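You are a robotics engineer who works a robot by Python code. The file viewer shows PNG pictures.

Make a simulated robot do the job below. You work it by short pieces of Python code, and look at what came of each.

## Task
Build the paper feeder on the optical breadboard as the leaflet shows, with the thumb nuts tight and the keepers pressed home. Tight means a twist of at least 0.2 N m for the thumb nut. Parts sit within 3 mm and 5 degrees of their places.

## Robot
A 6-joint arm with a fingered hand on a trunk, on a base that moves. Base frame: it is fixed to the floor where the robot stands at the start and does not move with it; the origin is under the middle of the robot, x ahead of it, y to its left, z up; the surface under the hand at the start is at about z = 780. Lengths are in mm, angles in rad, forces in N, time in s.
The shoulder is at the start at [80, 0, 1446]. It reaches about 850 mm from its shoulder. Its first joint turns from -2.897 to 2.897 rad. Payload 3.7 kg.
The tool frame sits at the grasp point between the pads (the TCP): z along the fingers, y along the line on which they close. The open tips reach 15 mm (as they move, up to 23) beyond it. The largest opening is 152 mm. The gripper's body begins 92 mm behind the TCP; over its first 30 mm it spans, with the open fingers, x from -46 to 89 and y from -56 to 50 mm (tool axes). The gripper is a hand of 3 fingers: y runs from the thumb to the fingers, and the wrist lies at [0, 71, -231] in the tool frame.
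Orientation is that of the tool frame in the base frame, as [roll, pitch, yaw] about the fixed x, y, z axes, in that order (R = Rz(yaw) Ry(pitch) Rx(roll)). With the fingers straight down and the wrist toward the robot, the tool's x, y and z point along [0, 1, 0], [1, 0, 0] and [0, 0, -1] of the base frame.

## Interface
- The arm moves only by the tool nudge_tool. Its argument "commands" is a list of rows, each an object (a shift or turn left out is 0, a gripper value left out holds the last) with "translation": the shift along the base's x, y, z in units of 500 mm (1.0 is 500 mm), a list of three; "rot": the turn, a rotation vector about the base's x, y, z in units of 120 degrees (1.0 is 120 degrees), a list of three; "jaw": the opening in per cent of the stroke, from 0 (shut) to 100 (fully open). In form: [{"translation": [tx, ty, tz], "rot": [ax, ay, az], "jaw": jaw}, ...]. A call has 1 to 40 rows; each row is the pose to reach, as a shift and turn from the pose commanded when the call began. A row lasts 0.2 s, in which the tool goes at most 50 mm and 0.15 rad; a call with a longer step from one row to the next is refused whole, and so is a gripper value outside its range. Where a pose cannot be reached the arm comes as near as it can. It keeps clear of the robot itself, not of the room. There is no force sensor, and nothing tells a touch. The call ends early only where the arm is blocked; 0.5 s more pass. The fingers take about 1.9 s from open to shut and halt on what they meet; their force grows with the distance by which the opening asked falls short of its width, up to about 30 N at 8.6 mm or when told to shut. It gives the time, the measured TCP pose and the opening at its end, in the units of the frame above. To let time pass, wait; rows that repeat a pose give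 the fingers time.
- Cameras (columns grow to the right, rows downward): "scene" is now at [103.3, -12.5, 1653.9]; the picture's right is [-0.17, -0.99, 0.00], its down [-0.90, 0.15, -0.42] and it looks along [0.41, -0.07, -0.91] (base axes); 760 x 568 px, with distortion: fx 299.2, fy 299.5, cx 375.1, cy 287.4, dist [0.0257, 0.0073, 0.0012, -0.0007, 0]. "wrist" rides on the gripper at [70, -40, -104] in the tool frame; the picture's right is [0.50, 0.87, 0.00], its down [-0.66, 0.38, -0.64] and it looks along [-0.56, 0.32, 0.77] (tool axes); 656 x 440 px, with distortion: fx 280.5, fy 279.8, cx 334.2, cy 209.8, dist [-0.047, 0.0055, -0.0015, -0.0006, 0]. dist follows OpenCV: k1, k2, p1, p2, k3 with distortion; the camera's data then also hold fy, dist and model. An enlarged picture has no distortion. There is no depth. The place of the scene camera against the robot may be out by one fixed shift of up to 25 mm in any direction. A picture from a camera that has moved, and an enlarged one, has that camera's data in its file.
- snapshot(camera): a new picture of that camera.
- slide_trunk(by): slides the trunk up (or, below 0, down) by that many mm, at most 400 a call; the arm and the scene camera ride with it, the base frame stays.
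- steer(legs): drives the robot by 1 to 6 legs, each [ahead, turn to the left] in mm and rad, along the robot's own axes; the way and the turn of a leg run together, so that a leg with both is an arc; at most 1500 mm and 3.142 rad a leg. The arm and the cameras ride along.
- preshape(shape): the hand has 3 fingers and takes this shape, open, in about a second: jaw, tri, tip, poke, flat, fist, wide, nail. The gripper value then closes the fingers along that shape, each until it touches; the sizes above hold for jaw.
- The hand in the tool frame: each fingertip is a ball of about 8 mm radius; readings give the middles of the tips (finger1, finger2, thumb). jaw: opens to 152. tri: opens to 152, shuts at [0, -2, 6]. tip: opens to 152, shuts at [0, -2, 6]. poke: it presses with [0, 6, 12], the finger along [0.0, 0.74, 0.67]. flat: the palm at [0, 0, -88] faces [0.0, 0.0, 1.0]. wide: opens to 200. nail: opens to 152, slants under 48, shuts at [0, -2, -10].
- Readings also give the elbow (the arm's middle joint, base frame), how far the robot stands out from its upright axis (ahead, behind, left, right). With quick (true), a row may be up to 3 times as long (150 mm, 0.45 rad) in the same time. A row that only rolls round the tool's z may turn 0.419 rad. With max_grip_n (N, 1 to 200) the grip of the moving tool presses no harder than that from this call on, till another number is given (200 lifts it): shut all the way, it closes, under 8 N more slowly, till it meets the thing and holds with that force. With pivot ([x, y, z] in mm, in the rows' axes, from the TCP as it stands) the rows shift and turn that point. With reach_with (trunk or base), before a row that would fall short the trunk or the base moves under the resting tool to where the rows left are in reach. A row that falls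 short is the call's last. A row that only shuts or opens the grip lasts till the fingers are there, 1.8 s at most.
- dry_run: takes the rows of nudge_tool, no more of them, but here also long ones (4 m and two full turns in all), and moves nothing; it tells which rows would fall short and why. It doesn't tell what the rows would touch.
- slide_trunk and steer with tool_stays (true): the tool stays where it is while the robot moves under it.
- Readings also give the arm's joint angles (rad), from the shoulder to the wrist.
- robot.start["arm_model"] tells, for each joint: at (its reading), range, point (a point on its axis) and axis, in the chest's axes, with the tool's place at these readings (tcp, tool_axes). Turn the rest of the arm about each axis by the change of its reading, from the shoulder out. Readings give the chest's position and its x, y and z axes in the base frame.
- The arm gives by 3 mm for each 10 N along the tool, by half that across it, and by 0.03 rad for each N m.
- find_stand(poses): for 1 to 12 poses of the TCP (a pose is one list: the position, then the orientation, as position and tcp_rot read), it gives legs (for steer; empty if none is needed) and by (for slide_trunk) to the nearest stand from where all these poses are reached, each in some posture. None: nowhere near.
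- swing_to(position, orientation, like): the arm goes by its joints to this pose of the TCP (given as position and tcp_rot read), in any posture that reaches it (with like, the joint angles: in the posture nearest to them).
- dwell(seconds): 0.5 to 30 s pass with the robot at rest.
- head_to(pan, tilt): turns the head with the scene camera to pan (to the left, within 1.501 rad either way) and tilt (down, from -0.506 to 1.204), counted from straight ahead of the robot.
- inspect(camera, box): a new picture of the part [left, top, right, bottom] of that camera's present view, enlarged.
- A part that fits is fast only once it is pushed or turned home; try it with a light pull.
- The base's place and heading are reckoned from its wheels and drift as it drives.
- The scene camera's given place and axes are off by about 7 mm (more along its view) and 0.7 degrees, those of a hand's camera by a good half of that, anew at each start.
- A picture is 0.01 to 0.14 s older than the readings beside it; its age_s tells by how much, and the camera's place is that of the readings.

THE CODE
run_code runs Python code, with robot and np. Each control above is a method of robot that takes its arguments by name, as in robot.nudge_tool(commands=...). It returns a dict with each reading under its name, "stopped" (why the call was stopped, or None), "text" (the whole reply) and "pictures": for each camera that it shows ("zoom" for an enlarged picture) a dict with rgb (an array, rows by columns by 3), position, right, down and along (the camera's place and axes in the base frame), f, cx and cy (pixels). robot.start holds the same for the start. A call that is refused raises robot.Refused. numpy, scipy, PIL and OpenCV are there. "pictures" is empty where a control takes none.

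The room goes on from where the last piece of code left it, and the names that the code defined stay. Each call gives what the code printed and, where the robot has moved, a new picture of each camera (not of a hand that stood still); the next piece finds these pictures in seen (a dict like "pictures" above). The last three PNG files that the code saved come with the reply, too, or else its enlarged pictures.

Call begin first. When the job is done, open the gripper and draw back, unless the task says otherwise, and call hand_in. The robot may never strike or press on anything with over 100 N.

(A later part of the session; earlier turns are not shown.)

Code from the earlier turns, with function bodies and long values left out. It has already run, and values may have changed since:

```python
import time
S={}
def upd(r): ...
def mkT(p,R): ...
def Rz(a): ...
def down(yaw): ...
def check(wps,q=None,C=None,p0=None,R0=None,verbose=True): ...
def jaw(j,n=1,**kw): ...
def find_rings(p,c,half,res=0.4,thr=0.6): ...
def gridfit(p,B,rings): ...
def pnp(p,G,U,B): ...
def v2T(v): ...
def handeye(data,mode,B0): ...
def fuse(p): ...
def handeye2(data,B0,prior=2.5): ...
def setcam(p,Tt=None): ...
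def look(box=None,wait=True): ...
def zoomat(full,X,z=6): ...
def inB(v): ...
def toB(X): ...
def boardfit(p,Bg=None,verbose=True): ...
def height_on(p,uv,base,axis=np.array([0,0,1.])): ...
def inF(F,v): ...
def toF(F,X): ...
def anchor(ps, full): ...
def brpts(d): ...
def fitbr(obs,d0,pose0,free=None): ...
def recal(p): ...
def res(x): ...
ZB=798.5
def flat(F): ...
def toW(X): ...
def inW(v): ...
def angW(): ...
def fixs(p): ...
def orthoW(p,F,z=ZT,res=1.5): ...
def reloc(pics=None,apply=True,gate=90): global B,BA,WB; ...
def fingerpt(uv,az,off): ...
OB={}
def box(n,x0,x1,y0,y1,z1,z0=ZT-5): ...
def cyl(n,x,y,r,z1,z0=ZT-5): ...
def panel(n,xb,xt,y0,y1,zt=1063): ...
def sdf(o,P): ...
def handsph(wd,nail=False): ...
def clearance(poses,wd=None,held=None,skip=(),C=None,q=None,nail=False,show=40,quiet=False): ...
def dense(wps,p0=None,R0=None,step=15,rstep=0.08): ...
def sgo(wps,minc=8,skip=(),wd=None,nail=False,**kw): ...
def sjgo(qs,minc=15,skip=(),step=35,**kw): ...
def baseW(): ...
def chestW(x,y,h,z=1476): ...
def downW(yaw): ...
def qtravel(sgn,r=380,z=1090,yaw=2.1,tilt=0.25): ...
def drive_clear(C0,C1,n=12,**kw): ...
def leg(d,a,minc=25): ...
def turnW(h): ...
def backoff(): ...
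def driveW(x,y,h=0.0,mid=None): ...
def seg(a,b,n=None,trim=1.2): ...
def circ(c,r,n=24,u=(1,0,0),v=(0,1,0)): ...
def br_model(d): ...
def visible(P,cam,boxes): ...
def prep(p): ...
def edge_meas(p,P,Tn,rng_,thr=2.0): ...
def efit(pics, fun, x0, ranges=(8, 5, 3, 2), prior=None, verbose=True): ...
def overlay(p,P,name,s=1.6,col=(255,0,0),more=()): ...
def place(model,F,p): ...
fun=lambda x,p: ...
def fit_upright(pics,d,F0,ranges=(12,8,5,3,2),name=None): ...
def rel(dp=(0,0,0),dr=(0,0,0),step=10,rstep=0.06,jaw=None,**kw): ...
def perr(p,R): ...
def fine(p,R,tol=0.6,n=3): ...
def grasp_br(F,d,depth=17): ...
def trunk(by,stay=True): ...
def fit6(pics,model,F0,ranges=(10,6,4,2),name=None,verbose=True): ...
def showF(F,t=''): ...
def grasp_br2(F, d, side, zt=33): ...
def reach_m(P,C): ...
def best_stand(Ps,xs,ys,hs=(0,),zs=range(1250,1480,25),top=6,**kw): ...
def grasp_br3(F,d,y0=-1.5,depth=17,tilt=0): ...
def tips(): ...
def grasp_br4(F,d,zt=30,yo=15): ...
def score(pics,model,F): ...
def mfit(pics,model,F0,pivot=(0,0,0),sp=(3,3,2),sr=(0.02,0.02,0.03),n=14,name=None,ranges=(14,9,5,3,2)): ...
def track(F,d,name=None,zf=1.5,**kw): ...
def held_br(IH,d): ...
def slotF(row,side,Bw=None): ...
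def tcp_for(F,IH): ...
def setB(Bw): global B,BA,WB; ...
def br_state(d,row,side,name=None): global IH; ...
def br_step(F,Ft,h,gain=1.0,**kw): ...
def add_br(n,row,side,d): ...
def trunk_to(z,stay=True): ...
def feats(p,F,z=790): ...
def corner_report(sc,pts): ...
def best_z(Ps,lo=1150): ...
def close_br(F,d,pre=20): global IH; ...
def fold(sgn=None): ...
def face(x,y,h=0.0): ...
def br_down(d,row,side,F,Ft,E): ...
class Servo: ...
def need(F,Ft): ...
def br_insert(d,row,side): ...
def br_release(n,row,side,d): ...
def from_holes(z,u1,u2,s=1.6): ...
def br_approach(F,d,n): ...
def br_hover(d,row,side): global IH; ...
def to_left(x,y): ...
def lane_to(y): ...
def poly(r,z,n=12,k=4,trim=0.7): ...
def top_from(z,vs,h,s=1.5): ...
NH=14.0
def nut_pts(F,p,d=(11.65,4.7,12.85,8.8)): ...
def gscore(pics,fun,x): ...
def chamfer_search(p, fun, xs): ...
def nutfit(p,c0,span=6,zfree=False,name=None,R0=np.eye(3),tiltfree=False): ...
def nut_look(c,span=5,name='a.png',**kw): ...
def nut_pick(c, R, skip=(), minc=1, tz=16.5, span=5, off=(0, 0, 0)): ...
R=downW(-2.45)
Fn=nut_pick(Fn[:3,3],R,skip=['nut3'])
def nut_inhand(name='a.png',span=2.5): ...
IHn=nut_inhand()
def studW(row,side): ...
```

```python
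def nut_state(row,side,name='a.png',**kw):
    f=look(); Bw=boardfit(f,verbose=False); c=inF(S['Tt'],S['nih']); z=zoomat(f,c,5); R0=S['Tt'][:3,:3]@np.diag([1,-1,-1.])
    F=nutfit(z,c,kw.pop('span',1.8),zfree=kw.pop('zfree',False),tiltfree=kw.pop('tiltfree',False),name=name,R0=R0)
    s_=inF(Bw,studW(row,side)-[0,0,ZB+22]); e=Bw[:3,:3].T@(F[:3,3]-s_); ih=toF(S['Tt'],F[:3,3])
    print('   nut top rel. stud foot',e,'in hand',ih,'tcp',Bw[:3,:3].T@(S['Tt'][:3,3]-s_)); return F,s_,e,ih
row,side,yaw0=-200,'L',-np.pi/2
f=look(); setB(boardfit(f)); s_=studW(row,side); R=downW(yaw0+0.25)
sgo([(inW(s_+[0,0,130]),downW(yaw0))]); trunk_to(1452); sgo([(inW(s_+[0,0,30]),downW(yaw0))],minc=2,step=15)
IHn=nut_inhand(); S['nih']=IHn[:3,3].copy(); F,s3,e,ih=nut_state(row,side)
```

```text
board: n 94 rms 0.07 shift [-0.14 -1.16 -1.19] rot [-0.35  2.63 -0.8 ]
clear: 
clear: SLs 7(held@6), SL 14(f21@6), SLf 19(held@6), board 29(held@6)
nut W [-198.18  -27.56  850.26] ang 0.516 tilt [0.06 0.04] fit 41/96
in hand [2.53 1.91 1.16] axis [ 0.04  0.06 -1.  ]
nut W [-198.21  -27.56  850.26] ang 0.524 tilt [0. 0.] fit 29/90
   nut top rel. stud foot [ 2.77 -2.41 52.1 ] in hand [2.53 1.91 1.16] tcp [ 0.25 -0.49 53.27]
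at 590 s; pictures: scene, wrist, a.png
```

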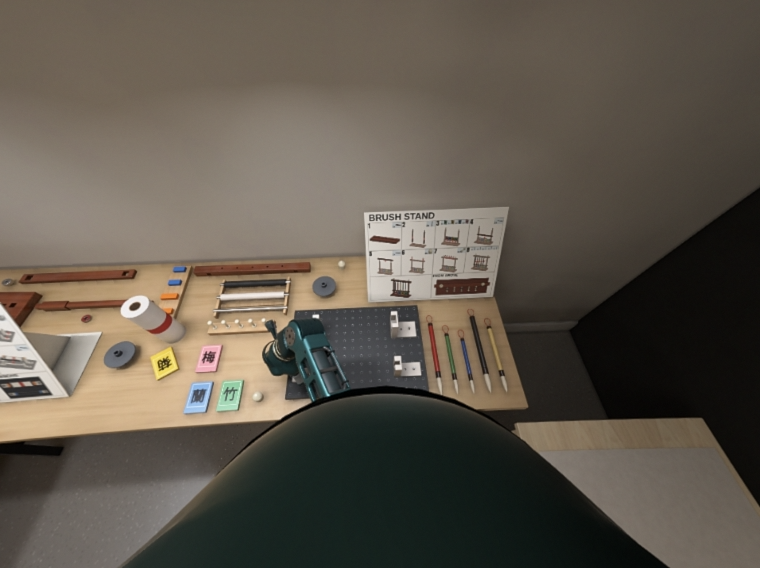

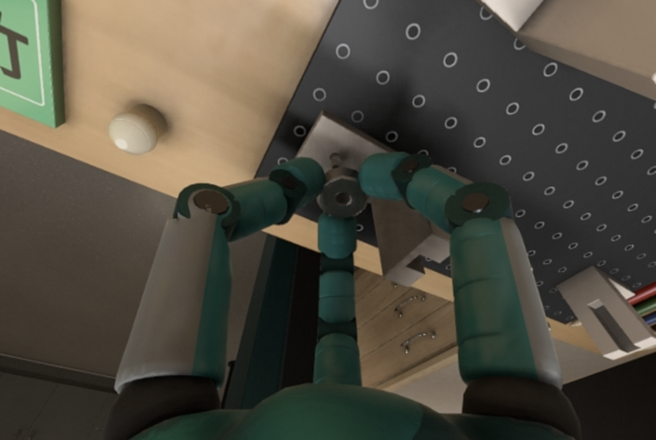

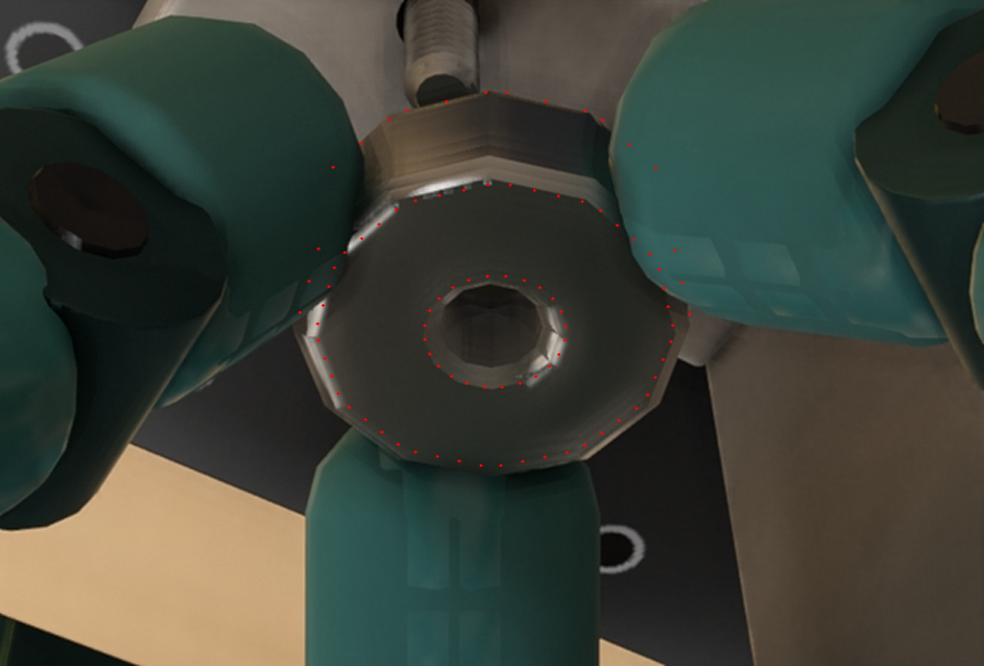

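```python
S['nih']=np.array([1.9,2.2,2.1]); R=downW(yaw0+0.25)
sgo([(S['p'],R)],minc=0)
sv=Servo()
def nut_see(sv,R):
    F,s3,e,ih=nut_state(row,side); sv.see(s3-F[:3,3],perr(S['p'],R)[1]); return e,ih
e,ih=nut_see(sv,R); sv.move([0,0,40],step=4)
sv=Servo()
for i in range(3): e,ih=nut_see(sv,R); sv.move([0,0,39.5])
for h in (36,34,32):
    sv.move([0,0,h],step=2); F,s3,e,ih=nut_state(row,side); print('cmd',h)
```

```text
clear: SL 5(f21@3), SLs 8(held@3), SLf 20(held@3), board 30(held@3)
nut W [-198.13  -27.3   849.27] ang 0.035 tilt [0. 0.] fit 25/90
   nut top rel. stud foot [ 3.03 -2.07 51.27] in hand [1.87 2.27 2.1 ] tcp [ 0.65 -0.34 53.37]
nut W [-200.49  -24.63  838.17] ang 0.040 tilt [-0.  0.] fit 27/90
   nut top rel. stud foot [-0.25  0.03 39.78] in hand [1.71 2.4  2.1 ] tcp [-2.5   1.93 41.88]
nut W [-200.76  -25.29  837.35] ang 0.047 tilt [-0.  0.] fit 27/90
   nut top rel. stud foot [-0.17 -0.5  39.25] in hand [1.71 2.39 2.1 ] tcp [-2.43  1.39 41.35]
nut W [-200.36  -25.14  837.49] ang 0.038 tilt [-0.  0.] fit 26/90
   nut top rel. stud foot [-0.19 -0.51 39.05] in hand [1.7  2.39 2.1 ] tcp [-2.42  1.4  41.15]
nut W [-201.61  -24.85  835.05] ang 0.032 tilt [0. 0.] fit 26/90
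   nut top rel. stud foot [-0.94 -0.23 36.82] in hand [1.95 2.35 2.1 ] tcp [-3.4   1.58 38.92]
cmd 36
nut W [-200.83  -25.44  832.89] ang 0.027 tilt [0. 0.] fit 23/90
   nut top rel. stud foot [-0.05 -0.5  34.5 ] in hand [1.8  2.59 2.1 ] tcp [-2.42  1.58 36.6 ]
cmd 34
nut W [-200.26  -24.59  830.57] ang 0.003 tilt [-0.  0.] fit 25/90
   nut top rel. stud foot [ 0.44  0.18 32.54] in hand [1.74 2.46 2.1 ] tcp [-1.84  2.15 34.64]
cmd 32
at 601 s; pictures: scene, wrist, a.png
```

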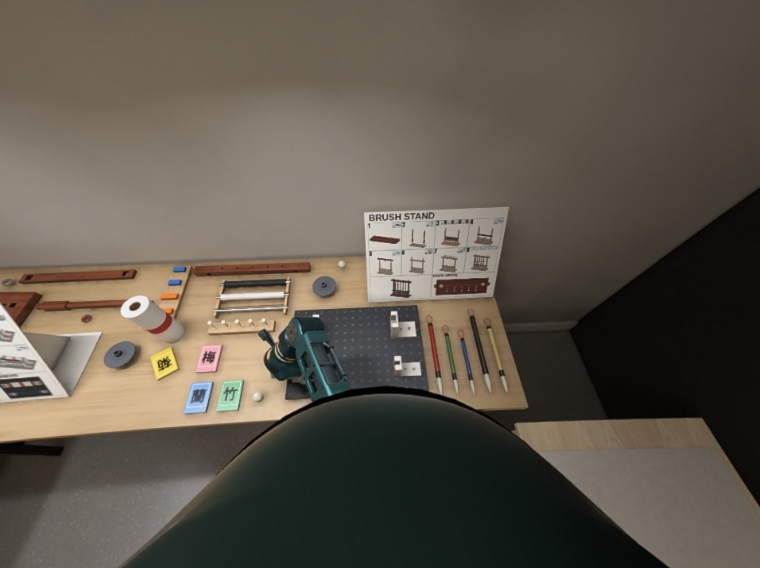

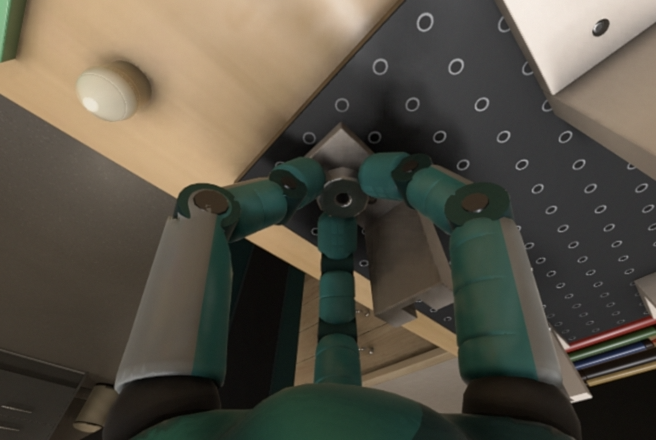

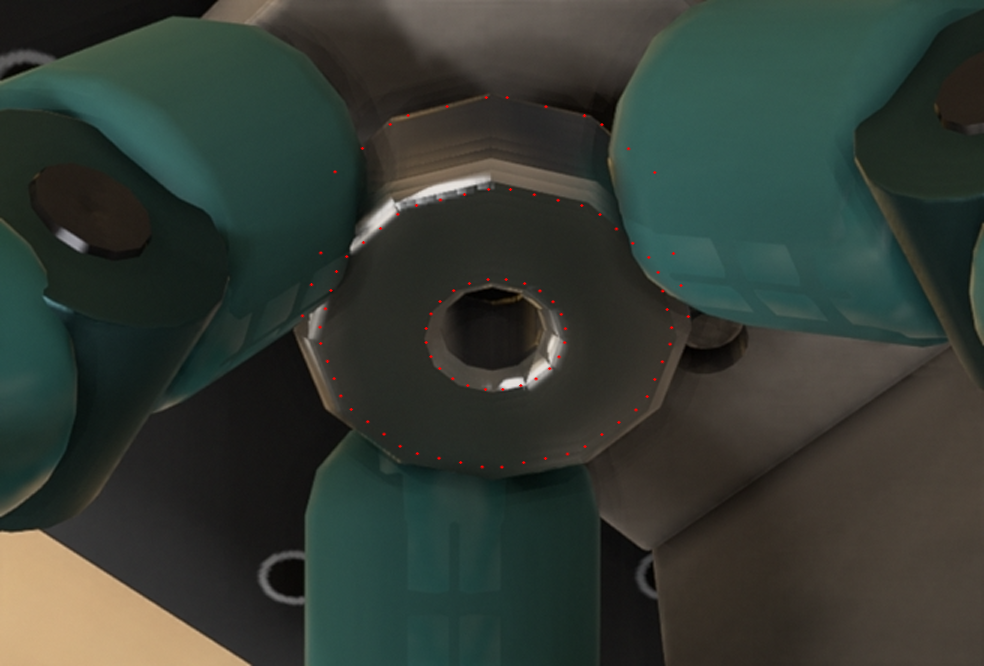

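```python
for h in (30.5,29,27.5,26):
    sv.move([0,0,h],step=1.5); F,s3,e,ih=nut_state(row,side); print('cmd',h)
    if e[2]>h+1.6 or np.linalg.norm(ih-S['nih'])>1.2: break
tips()
```

```text
nut W [-200.19  -24.85  829.42] ang 0.022 tilt [0. 0.] fit 24/90
   nut top rel. stud foot [ 0.49  0.21 31.32] in hand [1.79 2.44 2.1 ] tcp [-1.83  2.15 33.42]
cmd 30.5
nut W [-199.57  -24.41  828.28] ang 0.018 tilt [0. 0.] fit 24/90
   nut top rel. stud foot [ 0.26  0.   29.22] in hand [1.72 2.48 2.1 ] tcp [-2.01  2.   31.32]
cmd 29
nut W [-200.17  -24.89  826.7 ] ang 0.022 tilt [-0.  0.] fit 28/90
   nut top rel. stud foot [ 0.02 -0.4  28.28] in hand [1.58 2.62 2.1 ] tcp [-2.14  1.76 30.38]
cmd 27.5
nut W [-201.19  -25.4   825.93] ang 0.043 tilt [-0.  0.] fit 22/90
   nut top rel. stud foot [-0.11 -0.96 27.8 ] in hand [1.26 3.3  2.1 ] tcp [-2.12  1.93 29.91]
cmd 26
20.5 [[18.4, 10.3, 6.3], [-16.6, 8.5, 6.1], [0.3, -16.1, 5.8]]
at 606 s; pictures: scene, wrist, a.png
```

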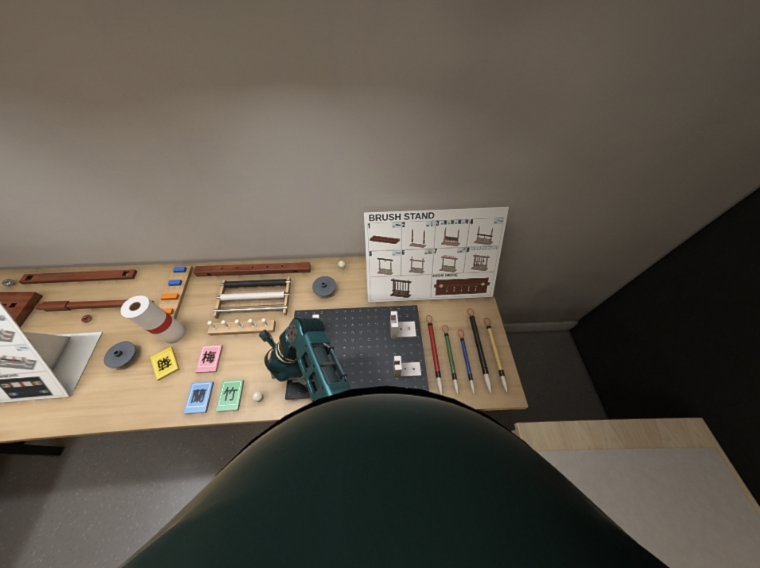

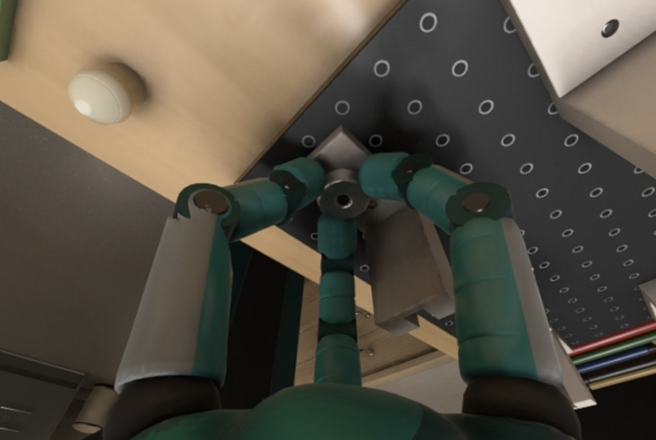

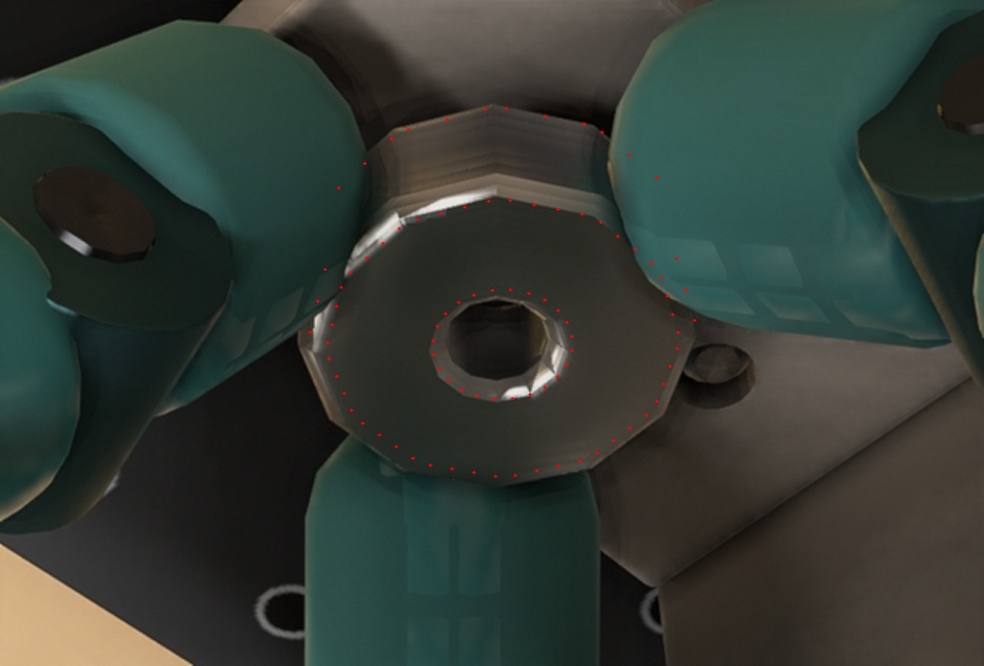

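```python
def nut_on_stud(row,side,h0,name='a.png',span=2.0):
    f=look(); Bw=boardfit(f,verbose=False); s_=inF(Bw,studW(row,side)-[0,0,ZB+22]); z=zoomat(f,s_+[0,0,h0],5)
    def un(x): return mkT(s_+Bw[:3,:3]@[x[0],x[1],x[3]],Bw[:3,:3]@Rz(x[2]))
    fun=lambda x,p: nut_pts(un(x),p)
    xs=[(0,0,an,h) for h in np.arange(h0-span,h0+span,0.25) for an in np.arange(0,np.pi/6,0.04)]; sc=chamfer_search(z,fun,xs); x0=np.array(xs[sc.argmax()])
    x,sd=efit([z],fun,x0,(4,3,2),prior=lambda x: x[:2]*15,verbose=False); s,n=gscore([z],fun,x)
    if name: P,_,v=fun(x,z); overlay(z,P[v],name,1.5)
    tcp=Bw[:3,:3].T@(S['Tt'][:3,3]-s_); yaw=np.arctan2(*(Bw[:3,:3].T@S['Tt'][:3,1])[1::-1])
    print('nut h %.2f ang %.3f xy'%(x[3],x[2]%(np.pi/6)),x[:2],'fit %.0f/%d'%(s,n),'| tcp',tcp,'yaw %.3f'%yaw); return x[3],x[2]%(np.pi/6),s_,Bw
sv.move([0,0,27.5]); nut_on_stud(row,side,28.7)
pv=S['R']@S['nih']; rel([0,0,0],[0,0,-0.5],rstep=0.1,pivot=[float(v) for v in pv]); h,a,s3,Bw=nut_on_stud(row,side,28.7)
jaw(24); tips(); h,a,s3,Bw=nut_on_stud(row,side,28.7)
```

```text
nut h 29.00 ang 0.274 xy [ 0.3 -0. ] fit 31/90 | tcp [-2.17  1.72 30.08] yaw -1.327
nut h 28.09 ang 0.308 xy [-0.26 -0.31] fit 38/90 | tcp [-1.18  2.57 30.31] yaw -1.819
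36.7 [[23.2, 13.4, 6.5], [-23.3, 13.0, 5.9], [-0.1, -25.7, 5.7]]
nut h 28.48 ang 0.313 xy [-0.01 -0.21] fit 48/90 | tcp [-1.31  2.5  30.4 ] yaw -1.819
at 611 s; pictures: scene, wrist, a.png
```

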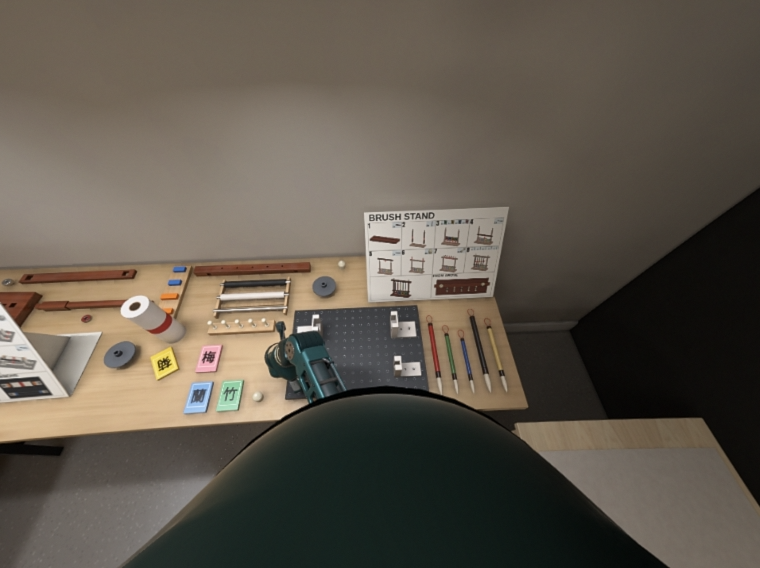

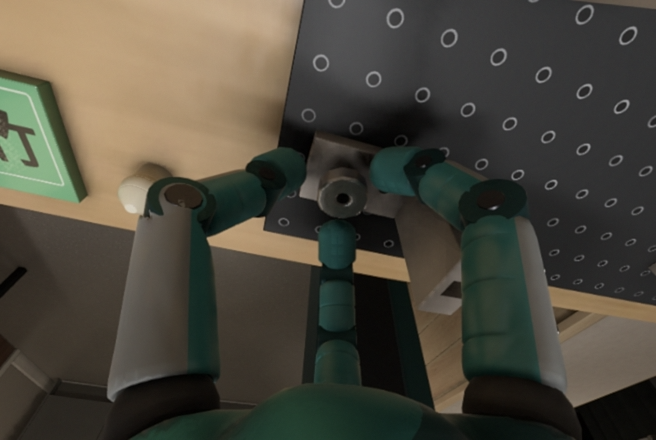

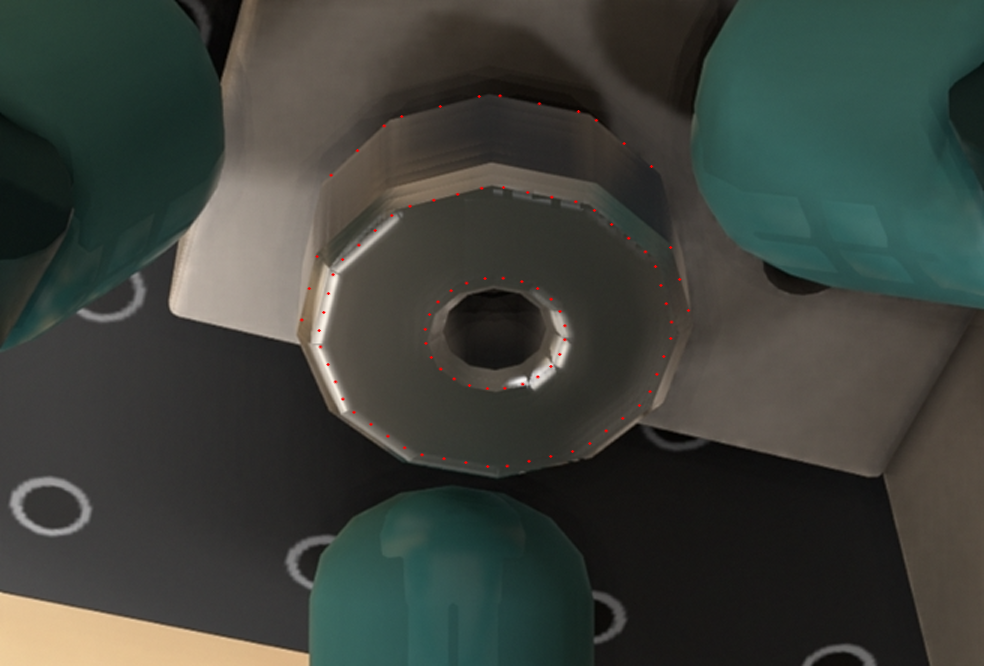

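```python
def nut_center(row,side,h,yaw,n=2):
    sv=Servo()
    for i in range(n):
        f=look(); Bw=boardfit(f,verbose=False); s_=inF(Bw,studW(row,side)-[0,0,ZB+22]); R=Bw[:3,:3]@down(yaw)
        dp,dr=perr(s_+[0,0,h+2.8],R)
        if np.linalg.norm(dr)>0.05: rel(dp,dr,rstep=0.14); continue
        sv.see(dp,dr); sv.move()
def strokes(n,A,N=10,op=24,dz=0.0,nt=2):
    rows=[]; z=0
    def row_(a,j,z): return {'translation':[0,0,z/500],'rot':[0,0,float(a/np.radians(120))],'jaw':float(j)}
    for i in range(n):
        rows.append(row_(0,0,z)); z2=z+dz
        rows+=[row_(-2*A*k/nt,0,z+dz*k/nt) for k in range(1,nt+1)]; z=z2; rows+=[row_(-2*A,0,z),row_(-2*A,op,z)]
        rows+=[row_(-A,op,z),row_(0,op,z),row_(0,op,z)]
    r=upd(robot.nudge_tool(commands=rows,max_grip_n=N))
    if r['stopped']: print('STOPPED',r['stopped'])
    return r
A=0.27; nut_center(row,side,h,yaw0+A,3); h,a,s3,Bw=nut_on_stud(row,side,h)
for n in (1,1,4):
    t0=time.time(); ts=S['r']['time_s']; strokes(n,A,dz=-0.08); print('n',n,'wall %.1f sim %.1f'%(time.time()-t0,S['r']['time_s']-ts)); h,a,s3,Bw=nut_on_stud(row,side,h)
```

```text
nut h 29.01 ang 0.437 xy [0.15 0.  ] fit 28/96 | tcp [ 0.04  0.33 31.49] yaw -1.304
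n 1 wall 4.5 sim 3.5
nut h 28.72 ang 0.410 xy [ 0.15 -0.  ] fit 31/96 | tcp [ 1.15  1.16 30.76] yaw -1.297
n 1 wall 4.9 sim 3.8
nut h 29.09 ang 0.520 xy [0.22 0.01] fit 33/94 | tcp [-0.29 -0.21 30.81] yaw -1.303
n 4 wall 15.8 sim 13.3
nut h 28.42 ang 0.440 xy [0.29 0.02] fit 39/96 | tcp [ 0.43  1.31 30.73] yaw -1.302
at 638 s; pictures: scene, wrist, a.png
```

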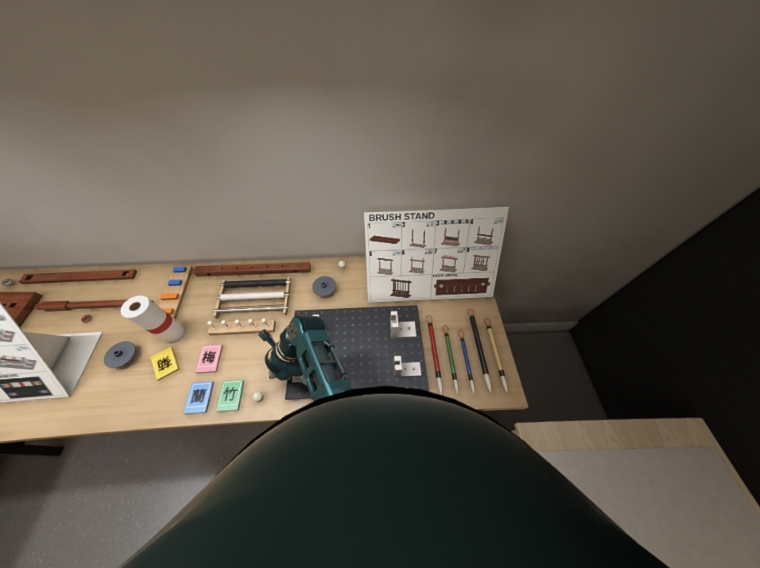

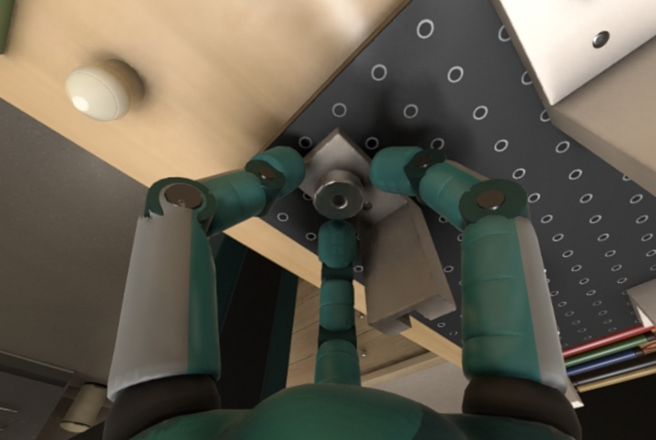

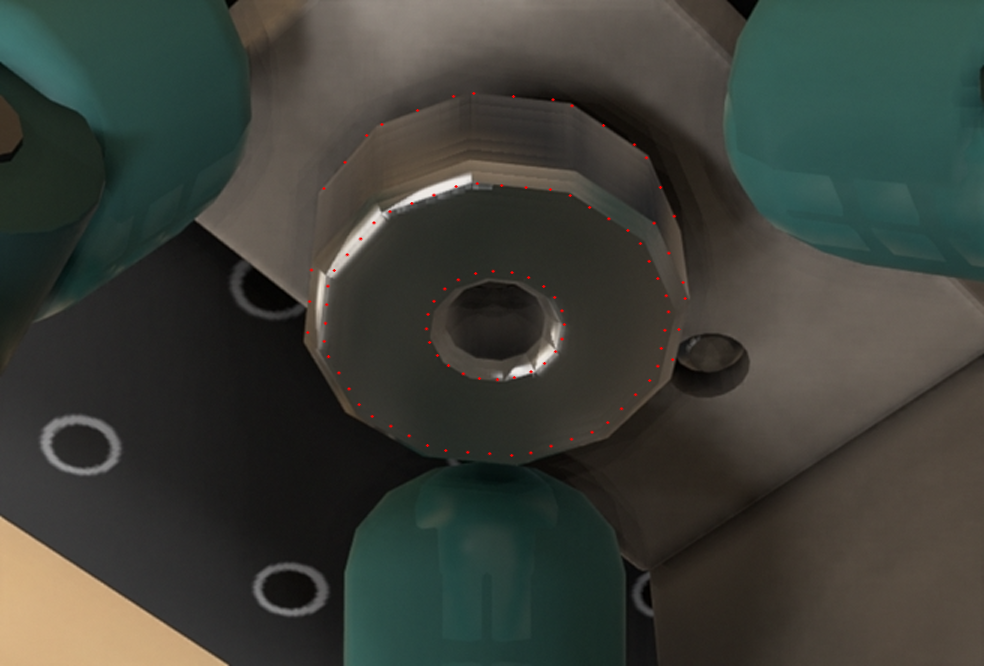

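```python
for k in range(3):
    nut_center(row,side,h,yaw0+A,1) if k==0 else None
    strokes(4,A,dz=-0.08); strokes(4,A,dz=-0.08); h,a,s3,Bw=nut_on_stud(row,side,h-0.6)
```

```text
nut h 27.99 ang 0.417 xy [ 0.2  -0.01] fit 31/96 | tcp [-0.98 -0.82 31.11] yaw -1.298
nut h 29.36 ang 0.022 xy [1.1  0.72] fit 40/93 | tcp [-0.41 -0.56 30.32] yaw -1.298
nut h 28.93 ang 0.050 xy [1.03 0.94] fit 40/93 | tcp [-0.73 -1.23 29.99] yaw -1.300
at 721 s; pictures: scene, wrist, a.png
```

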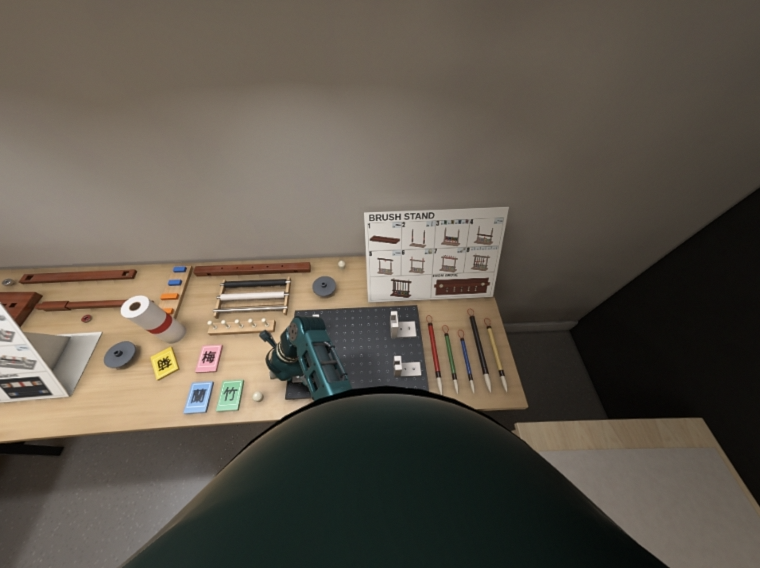

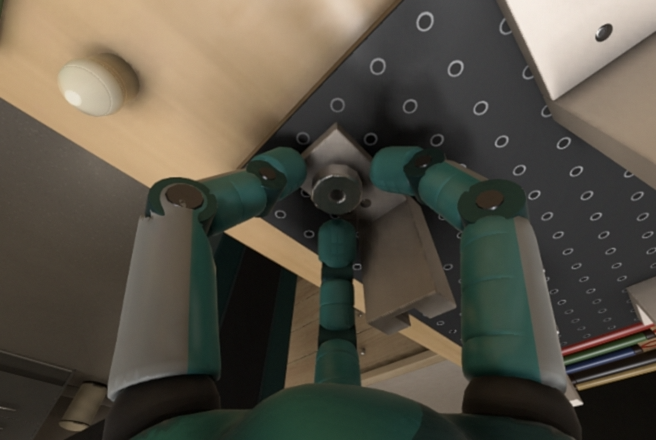

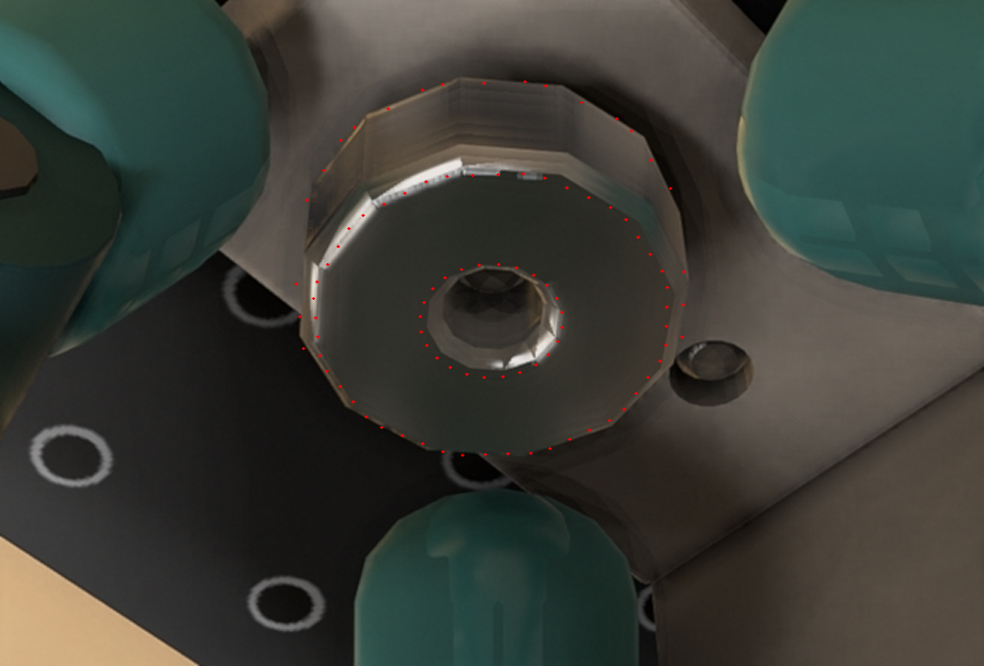

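```python
ND=np.array([11.65,4.55,12.95,8.8,1.3,3.65,0.9])
def nut_pts(F,p,d=None):
    d=ND if d is None else d
    c=toF(F,p['position']); Ps=[];Ts=[];V=[]
    for r,z,k,mode in [(d[0],0,4,'near'),(d[1],0,2,'all'),(d[5],-d[6],2,'all'),(d[2],-d[4],4,'far'),(d[2],-d[3],4,'near')]:
        P,Tn=poly(r,z,k=k,trim=0.7 if r>6 else 0.6); n=np.c_[Tn[:,1],-Tn[:,0],0*Tn[:,0]]; s_=((c-P)*n).sum(1)/np.linalg.norm(c-P,axis=1)
        Ps.append(P);Ts.append(Tn);V.append(np.ones(len(P),bool) if mode=='all' or (mode=='near' and z==0) else (s_>0.1 if mode=='near' else s_>-0.3))
    return np.vstack(Ps)@F[:3,:3].T+F[:3,3],np.vstack(Ts)@F[:3,:3].T,np.concatenate(V)
def nut_on_stud(row,side,h0,name='a.png',span=2.5,dims=False):
    global ND
    f=look(); Bw=boardfit(f,verbose=False); s_=inF(Bw,studW(row,side)-[0,0,ZB+22]); z=zoomat(f,s_+[0,0,h0],5)
    def un(x): return mkT(s_+Bw[:3,:3]@[x[0],x[1],x[3]],Bw[:3,:3]@Rz(x[2]))
    fun=lambda x,p: nut_pts(un(x),p,x[4:] if len(x)>4 else None)
    xs=[(0,0,an,h) for h in np.arange(h0-span,h0+span,0.2) for an in np.arange(0,np.pi/6,0.03)]; sc=chamfer_search(z,fun,xs); x0=np.array(xs[sc.argmax()])
    if dims: x,sd=efit([z],fun,np.r_[x0,ND],(4,3,2),prior=lambda x: np.r_[np.tile(x[:2]*8,8),(x[4:]-ND)*3],verbose=False); print(x[4:]); ND=x[4:]
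    else: x,sd=efit([z],fun,x0,(3,2),prior=lambda x: np.tile(x[:2]*5,6),verbose=False)
    s,n=gscore([z],fun,x)
    if name: P,_,v=fun(x,z); overlay(z,P[v],name,1.5)
    tcp=Bw[:3,:3].T@(S['Tt'][:3,3]-s_); yaw=np.arctan2(*(Bw[:3,:3].T@S['Tt'][:3,1])[1::-1])
    print('nut h %.2f ang %.3f xy'%(x[3],x[2]%(np.pi/6)),x[:2],'fit %.0f/%d'%(s,n),'| tcp',tcp,'yaw %.3f'%yaw); return x[3],x[2]%(np.pi/6),s_,Bw
h,a,s3,Bw=nut_on_stud(row,side,27); h,a,s3,Bw=nut_on_stud(row,side,27,dims=True)
```

```text
nut h 26.65 ang 0.270 xy [ 0.03 -0.01] fit 51/144 | tcp [-0.66 -1.21 29.9 ] yaw -1.300
[11.98  4.4  12.98  9.04  1.06  3.37  1.03]
nut h 27.06 ang 0.441 xy [ 0.29 -0.01] fit 123/144 | tcp [-0.65 -1.22 29.84] yaw -1.300
at 722 s; pictures: scene, wrist, a.png
```

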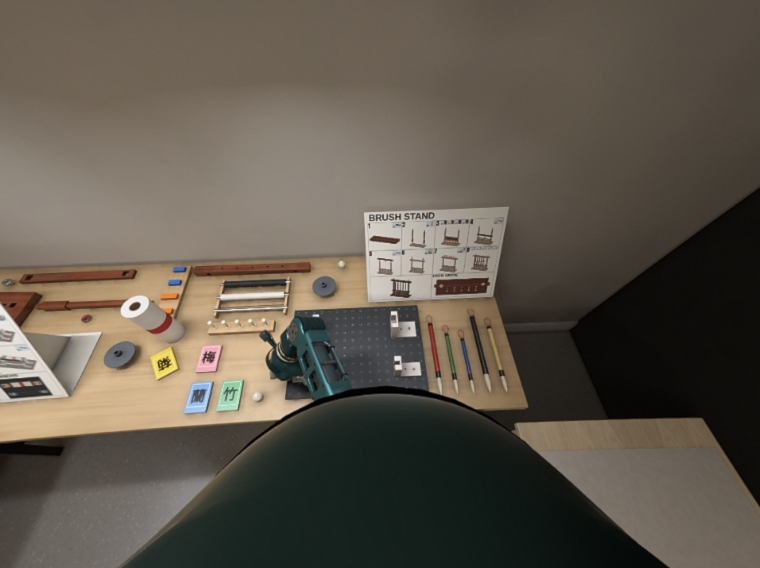

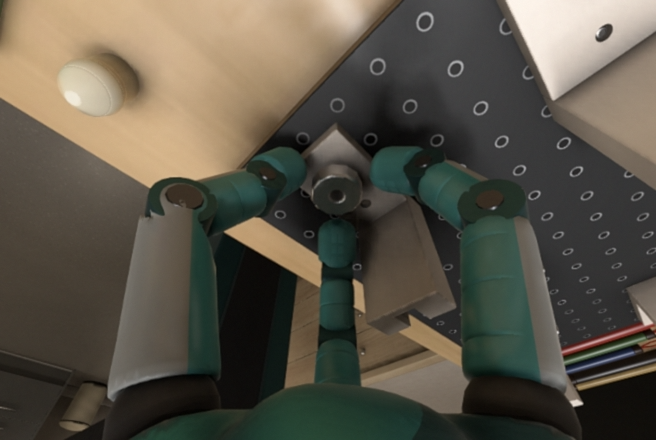

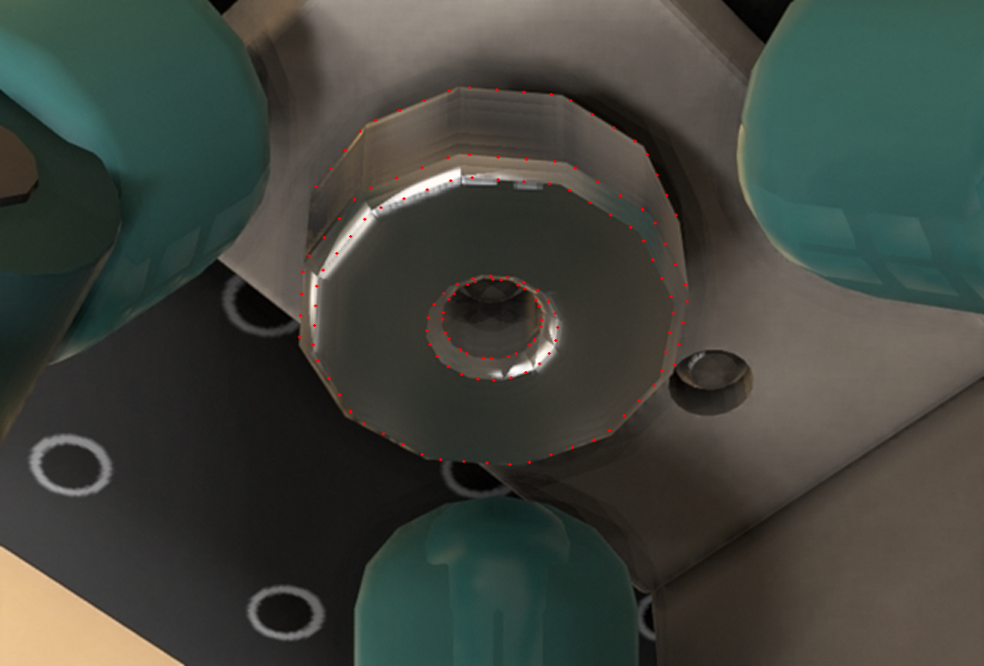

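```python
def run_down(row,side,h,yaw0,A,nb,hmin=23.0):
    hs=[h]
    for k in range(nb):
        nut_center(row,side,max(h-0.3,23.6),yaw0+A,1); strokes(5,A,dz=-0.06); strokes(5,A,dz=-0.06); h,a,s3,Bw=nut_on_stud(row,side,h-0.6,span=1.6); hs.append(h)
        if len(hs)>2 and hs[-3]-h<0.35 and h<25.3: break
    return h
h=run_down(row,side,h,yaw0,0.28,6)
```

```text
nut h 26.10 ang 0.411 xy [ 0.22 -0.04] fit 130/144 | tcp [ 0.45  0.14 29.51] yaw -1.290
nut h 25.50 ang 0.356 xy [ 0.3 -0. ] fit 125/144 | tcp [-0.04  0.12 26.8 ] yaw -1.286
nut h 25.30 ang 0.080 xy [ 0.25 -0.04] fit 122/144 | tcp [ 0.22  0.02 27.78] yaw -1.292
nut h 25.27 ang 0.042 xy [ 0.22 -0.04] fit 125/144 | tcp [-0.22  0.6  26.86] yaw -1.290
at 860 s; pictures: scene, wrist, a.png
```

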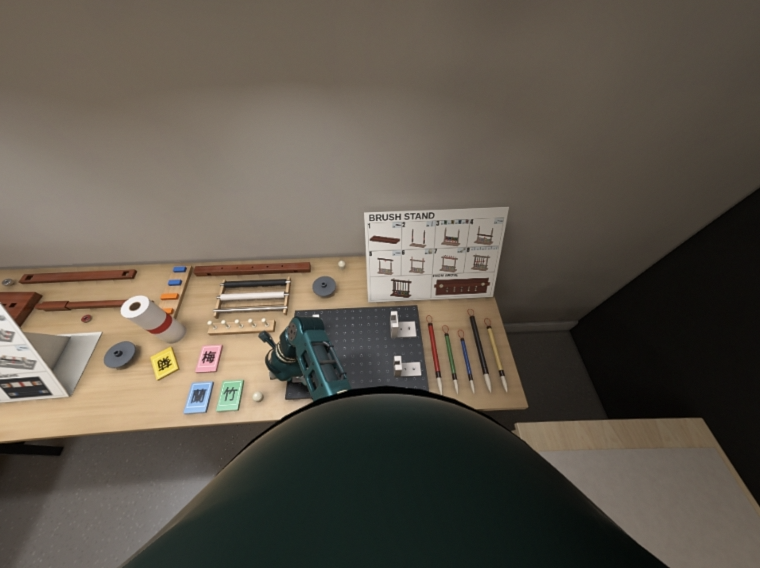

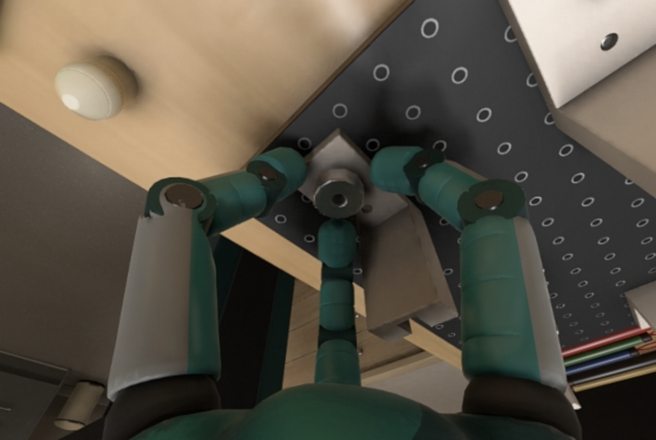

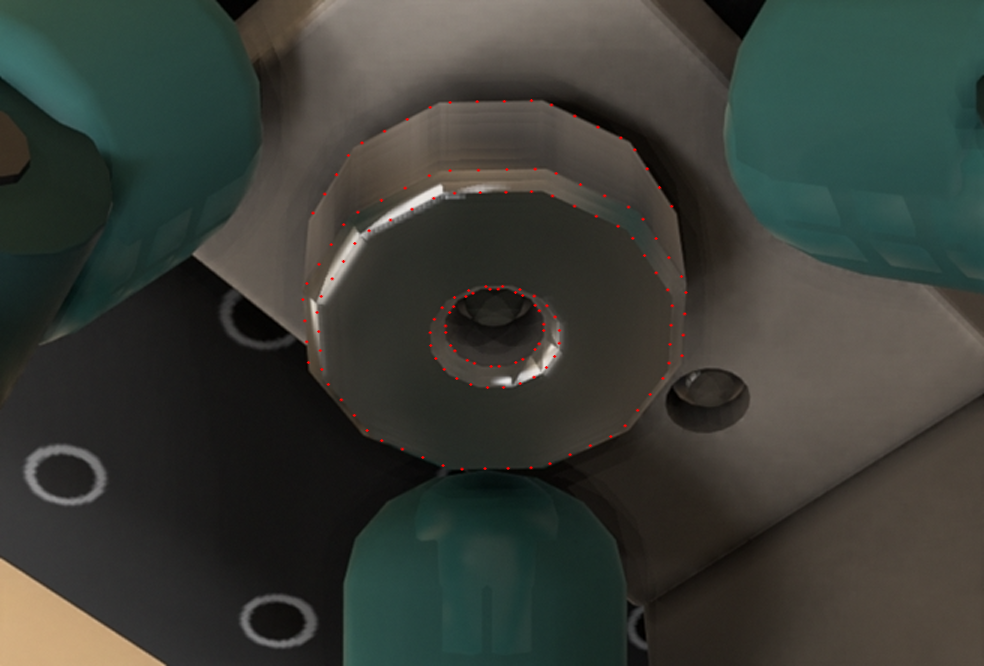

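```python
nut_center(row,side,h-0.3,yaw0+0.28,2); h,a,s3,Bw=nut_on_stud(row,side,h,span=0.8)
for N in (15,20,30,30):
    strokes(1,0.2,N=N,nt=4); print(N); h,a,s3,Bw=nut_on_stud(row,side,h,span=0.8)
```

```text
nut h 25.31 ang 0.041 xy [ 0.25 -0.02] fit 121/144 | tcp [ 0.08 -0.7  28.15] yaw -1.291
15
nut h 25.27 ang 0.470 xy [ 0.25 -0.04] fit 126/144 | tcp [ 0.61  0.2  27.98] yaw -1.293
20
nut h 25.33 ang 0.433 xy [ 0.28 -0.03] fit 124/144 | tcp [ 0.21  0.34 27.42] yaw -1.290
30
nut h 25.27 ang 0.267 xy [ 0.26 -0.05] fit 126/144 | tcp [ 0.48  0.2  27.4 ] yaw -1.294
30
nut h 25.27 ang 0.132 xy [ 0.26 -0.03] fit 127/144 | tcp [ 1.04 -0.09 27.81] yaw -1.292
at 880 s; pictures: scene, wrist, a.png
```

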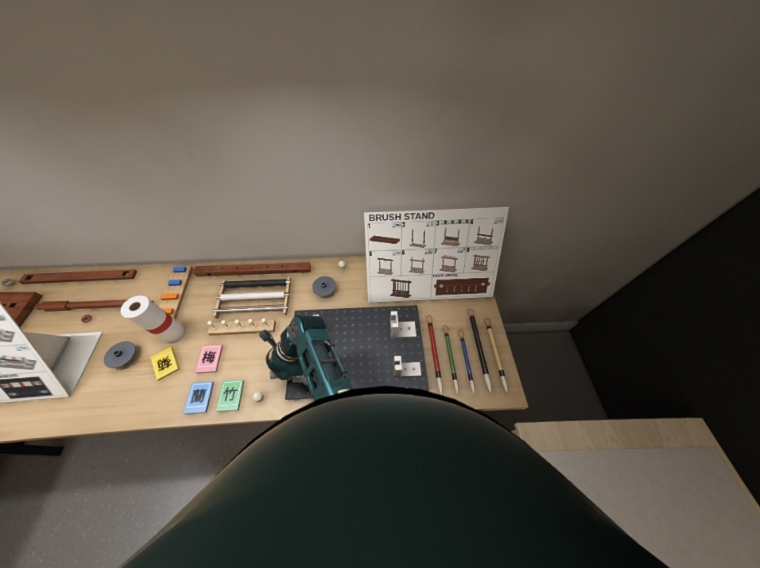

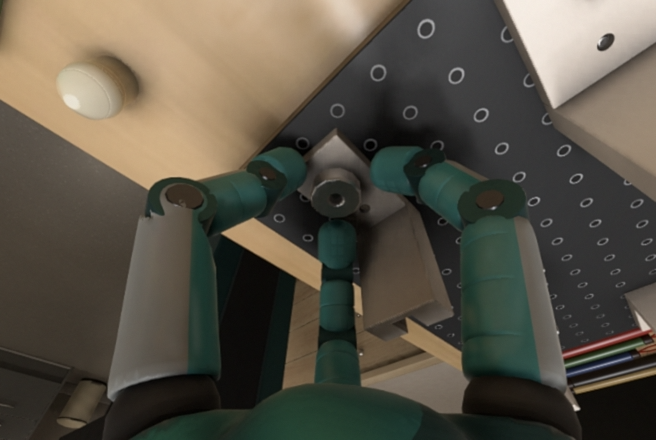

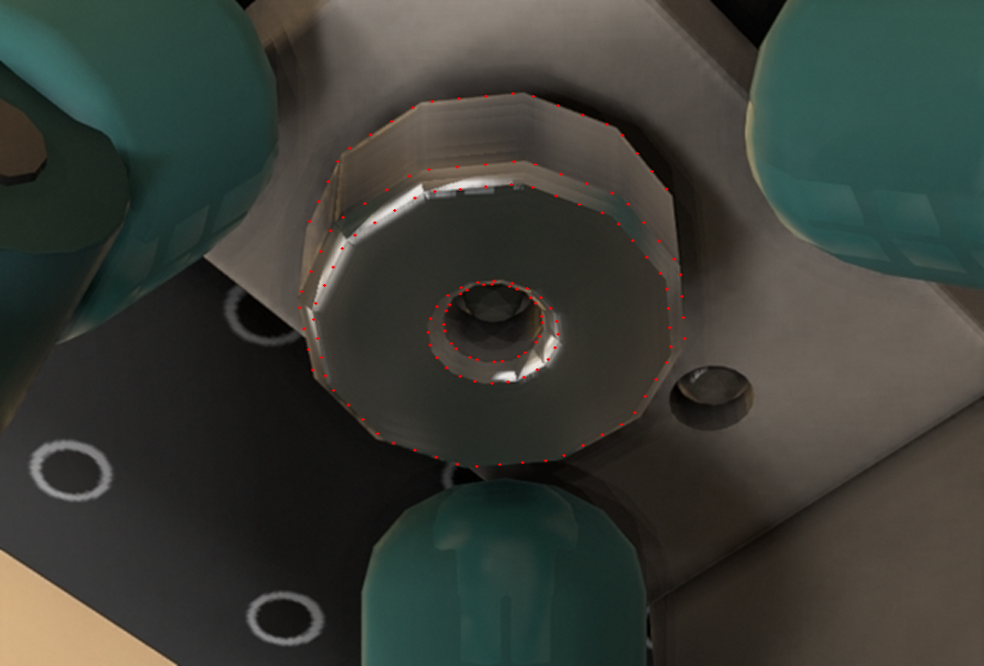

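```python
def yaw_seen():
    f=look(); Bw=boardfit(f,verbose=False); return np.arctan2(*(Bw[:3,:3].T@S['Tt'][:3,1])[1::-1])
def loaded_stroke(A,N=30):
    jaw(0,max_grip_n=N); rel(dr=[0,0,-2*A],rstep=0.1); y1=yaw_seen(); ft=S['r']['fingertips']; jaw(24); y2=yaw_seen(); rel(dr=[0,0,2*A],rstep=0.14)
    print('twist given back %.4f rad -> %.2f N m'%(y1-y2,(y1-y2)/0.03),ft)
for i in range(4):
    loaded_stroke(0.26); h,a,s3,Bw=nut_on_stud(row,side,h,span=0.8)
```

```text
twist given back 0.0114 rad -> 0.38 N m [[14.8, 9.5, 5.5], [-16.2, 8.5, 5.7], [0.1, -17.3, 5.6]]
nut h 25.27 ang 0.329 xy [ 0.27 -0.03] fit 127/144 | tcp [ 0.06  0.04 27.85] yaw -1.289
twist given back 0.0110 rad -> 0.37 N m [[15.3, 8.0, 4.8], [-14.4, 8.9, 6.0], [0.3, -18.7, 5.6]]
nut h 25.23 ang 0.176 xy [ 0.26 -0.06] fit 126/144 | tcp [ 0.31  0.61 27.82] yaw -1.288
twist given back 0.0150 rad -> 0.50 N m [[14.9, 9.1, 6.2], [-17.2, 10.3, 6.0], [-0.4, -14.3, 4.7]]
nut h 25.25 ang 0.507 xy [ 0.26 -0.04] fit 123/144 | tcp [ 0.03 -1.13 27.72] yaw -1.290
twist given back 0.0080 rad -> 0.27 N m [[15.8, 9.3, 5.0], [-14.2, 8.1, 5.7], [-0.5, -18.2, 5.7]]
nut h 25.21 ang 0.507 xy [ 0.24 -0.05] fit 123/144 | tcp [-0.52  0.17 28.53] yaw -1.289
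at 909 s; pictures: scene, wrist, a.png
```

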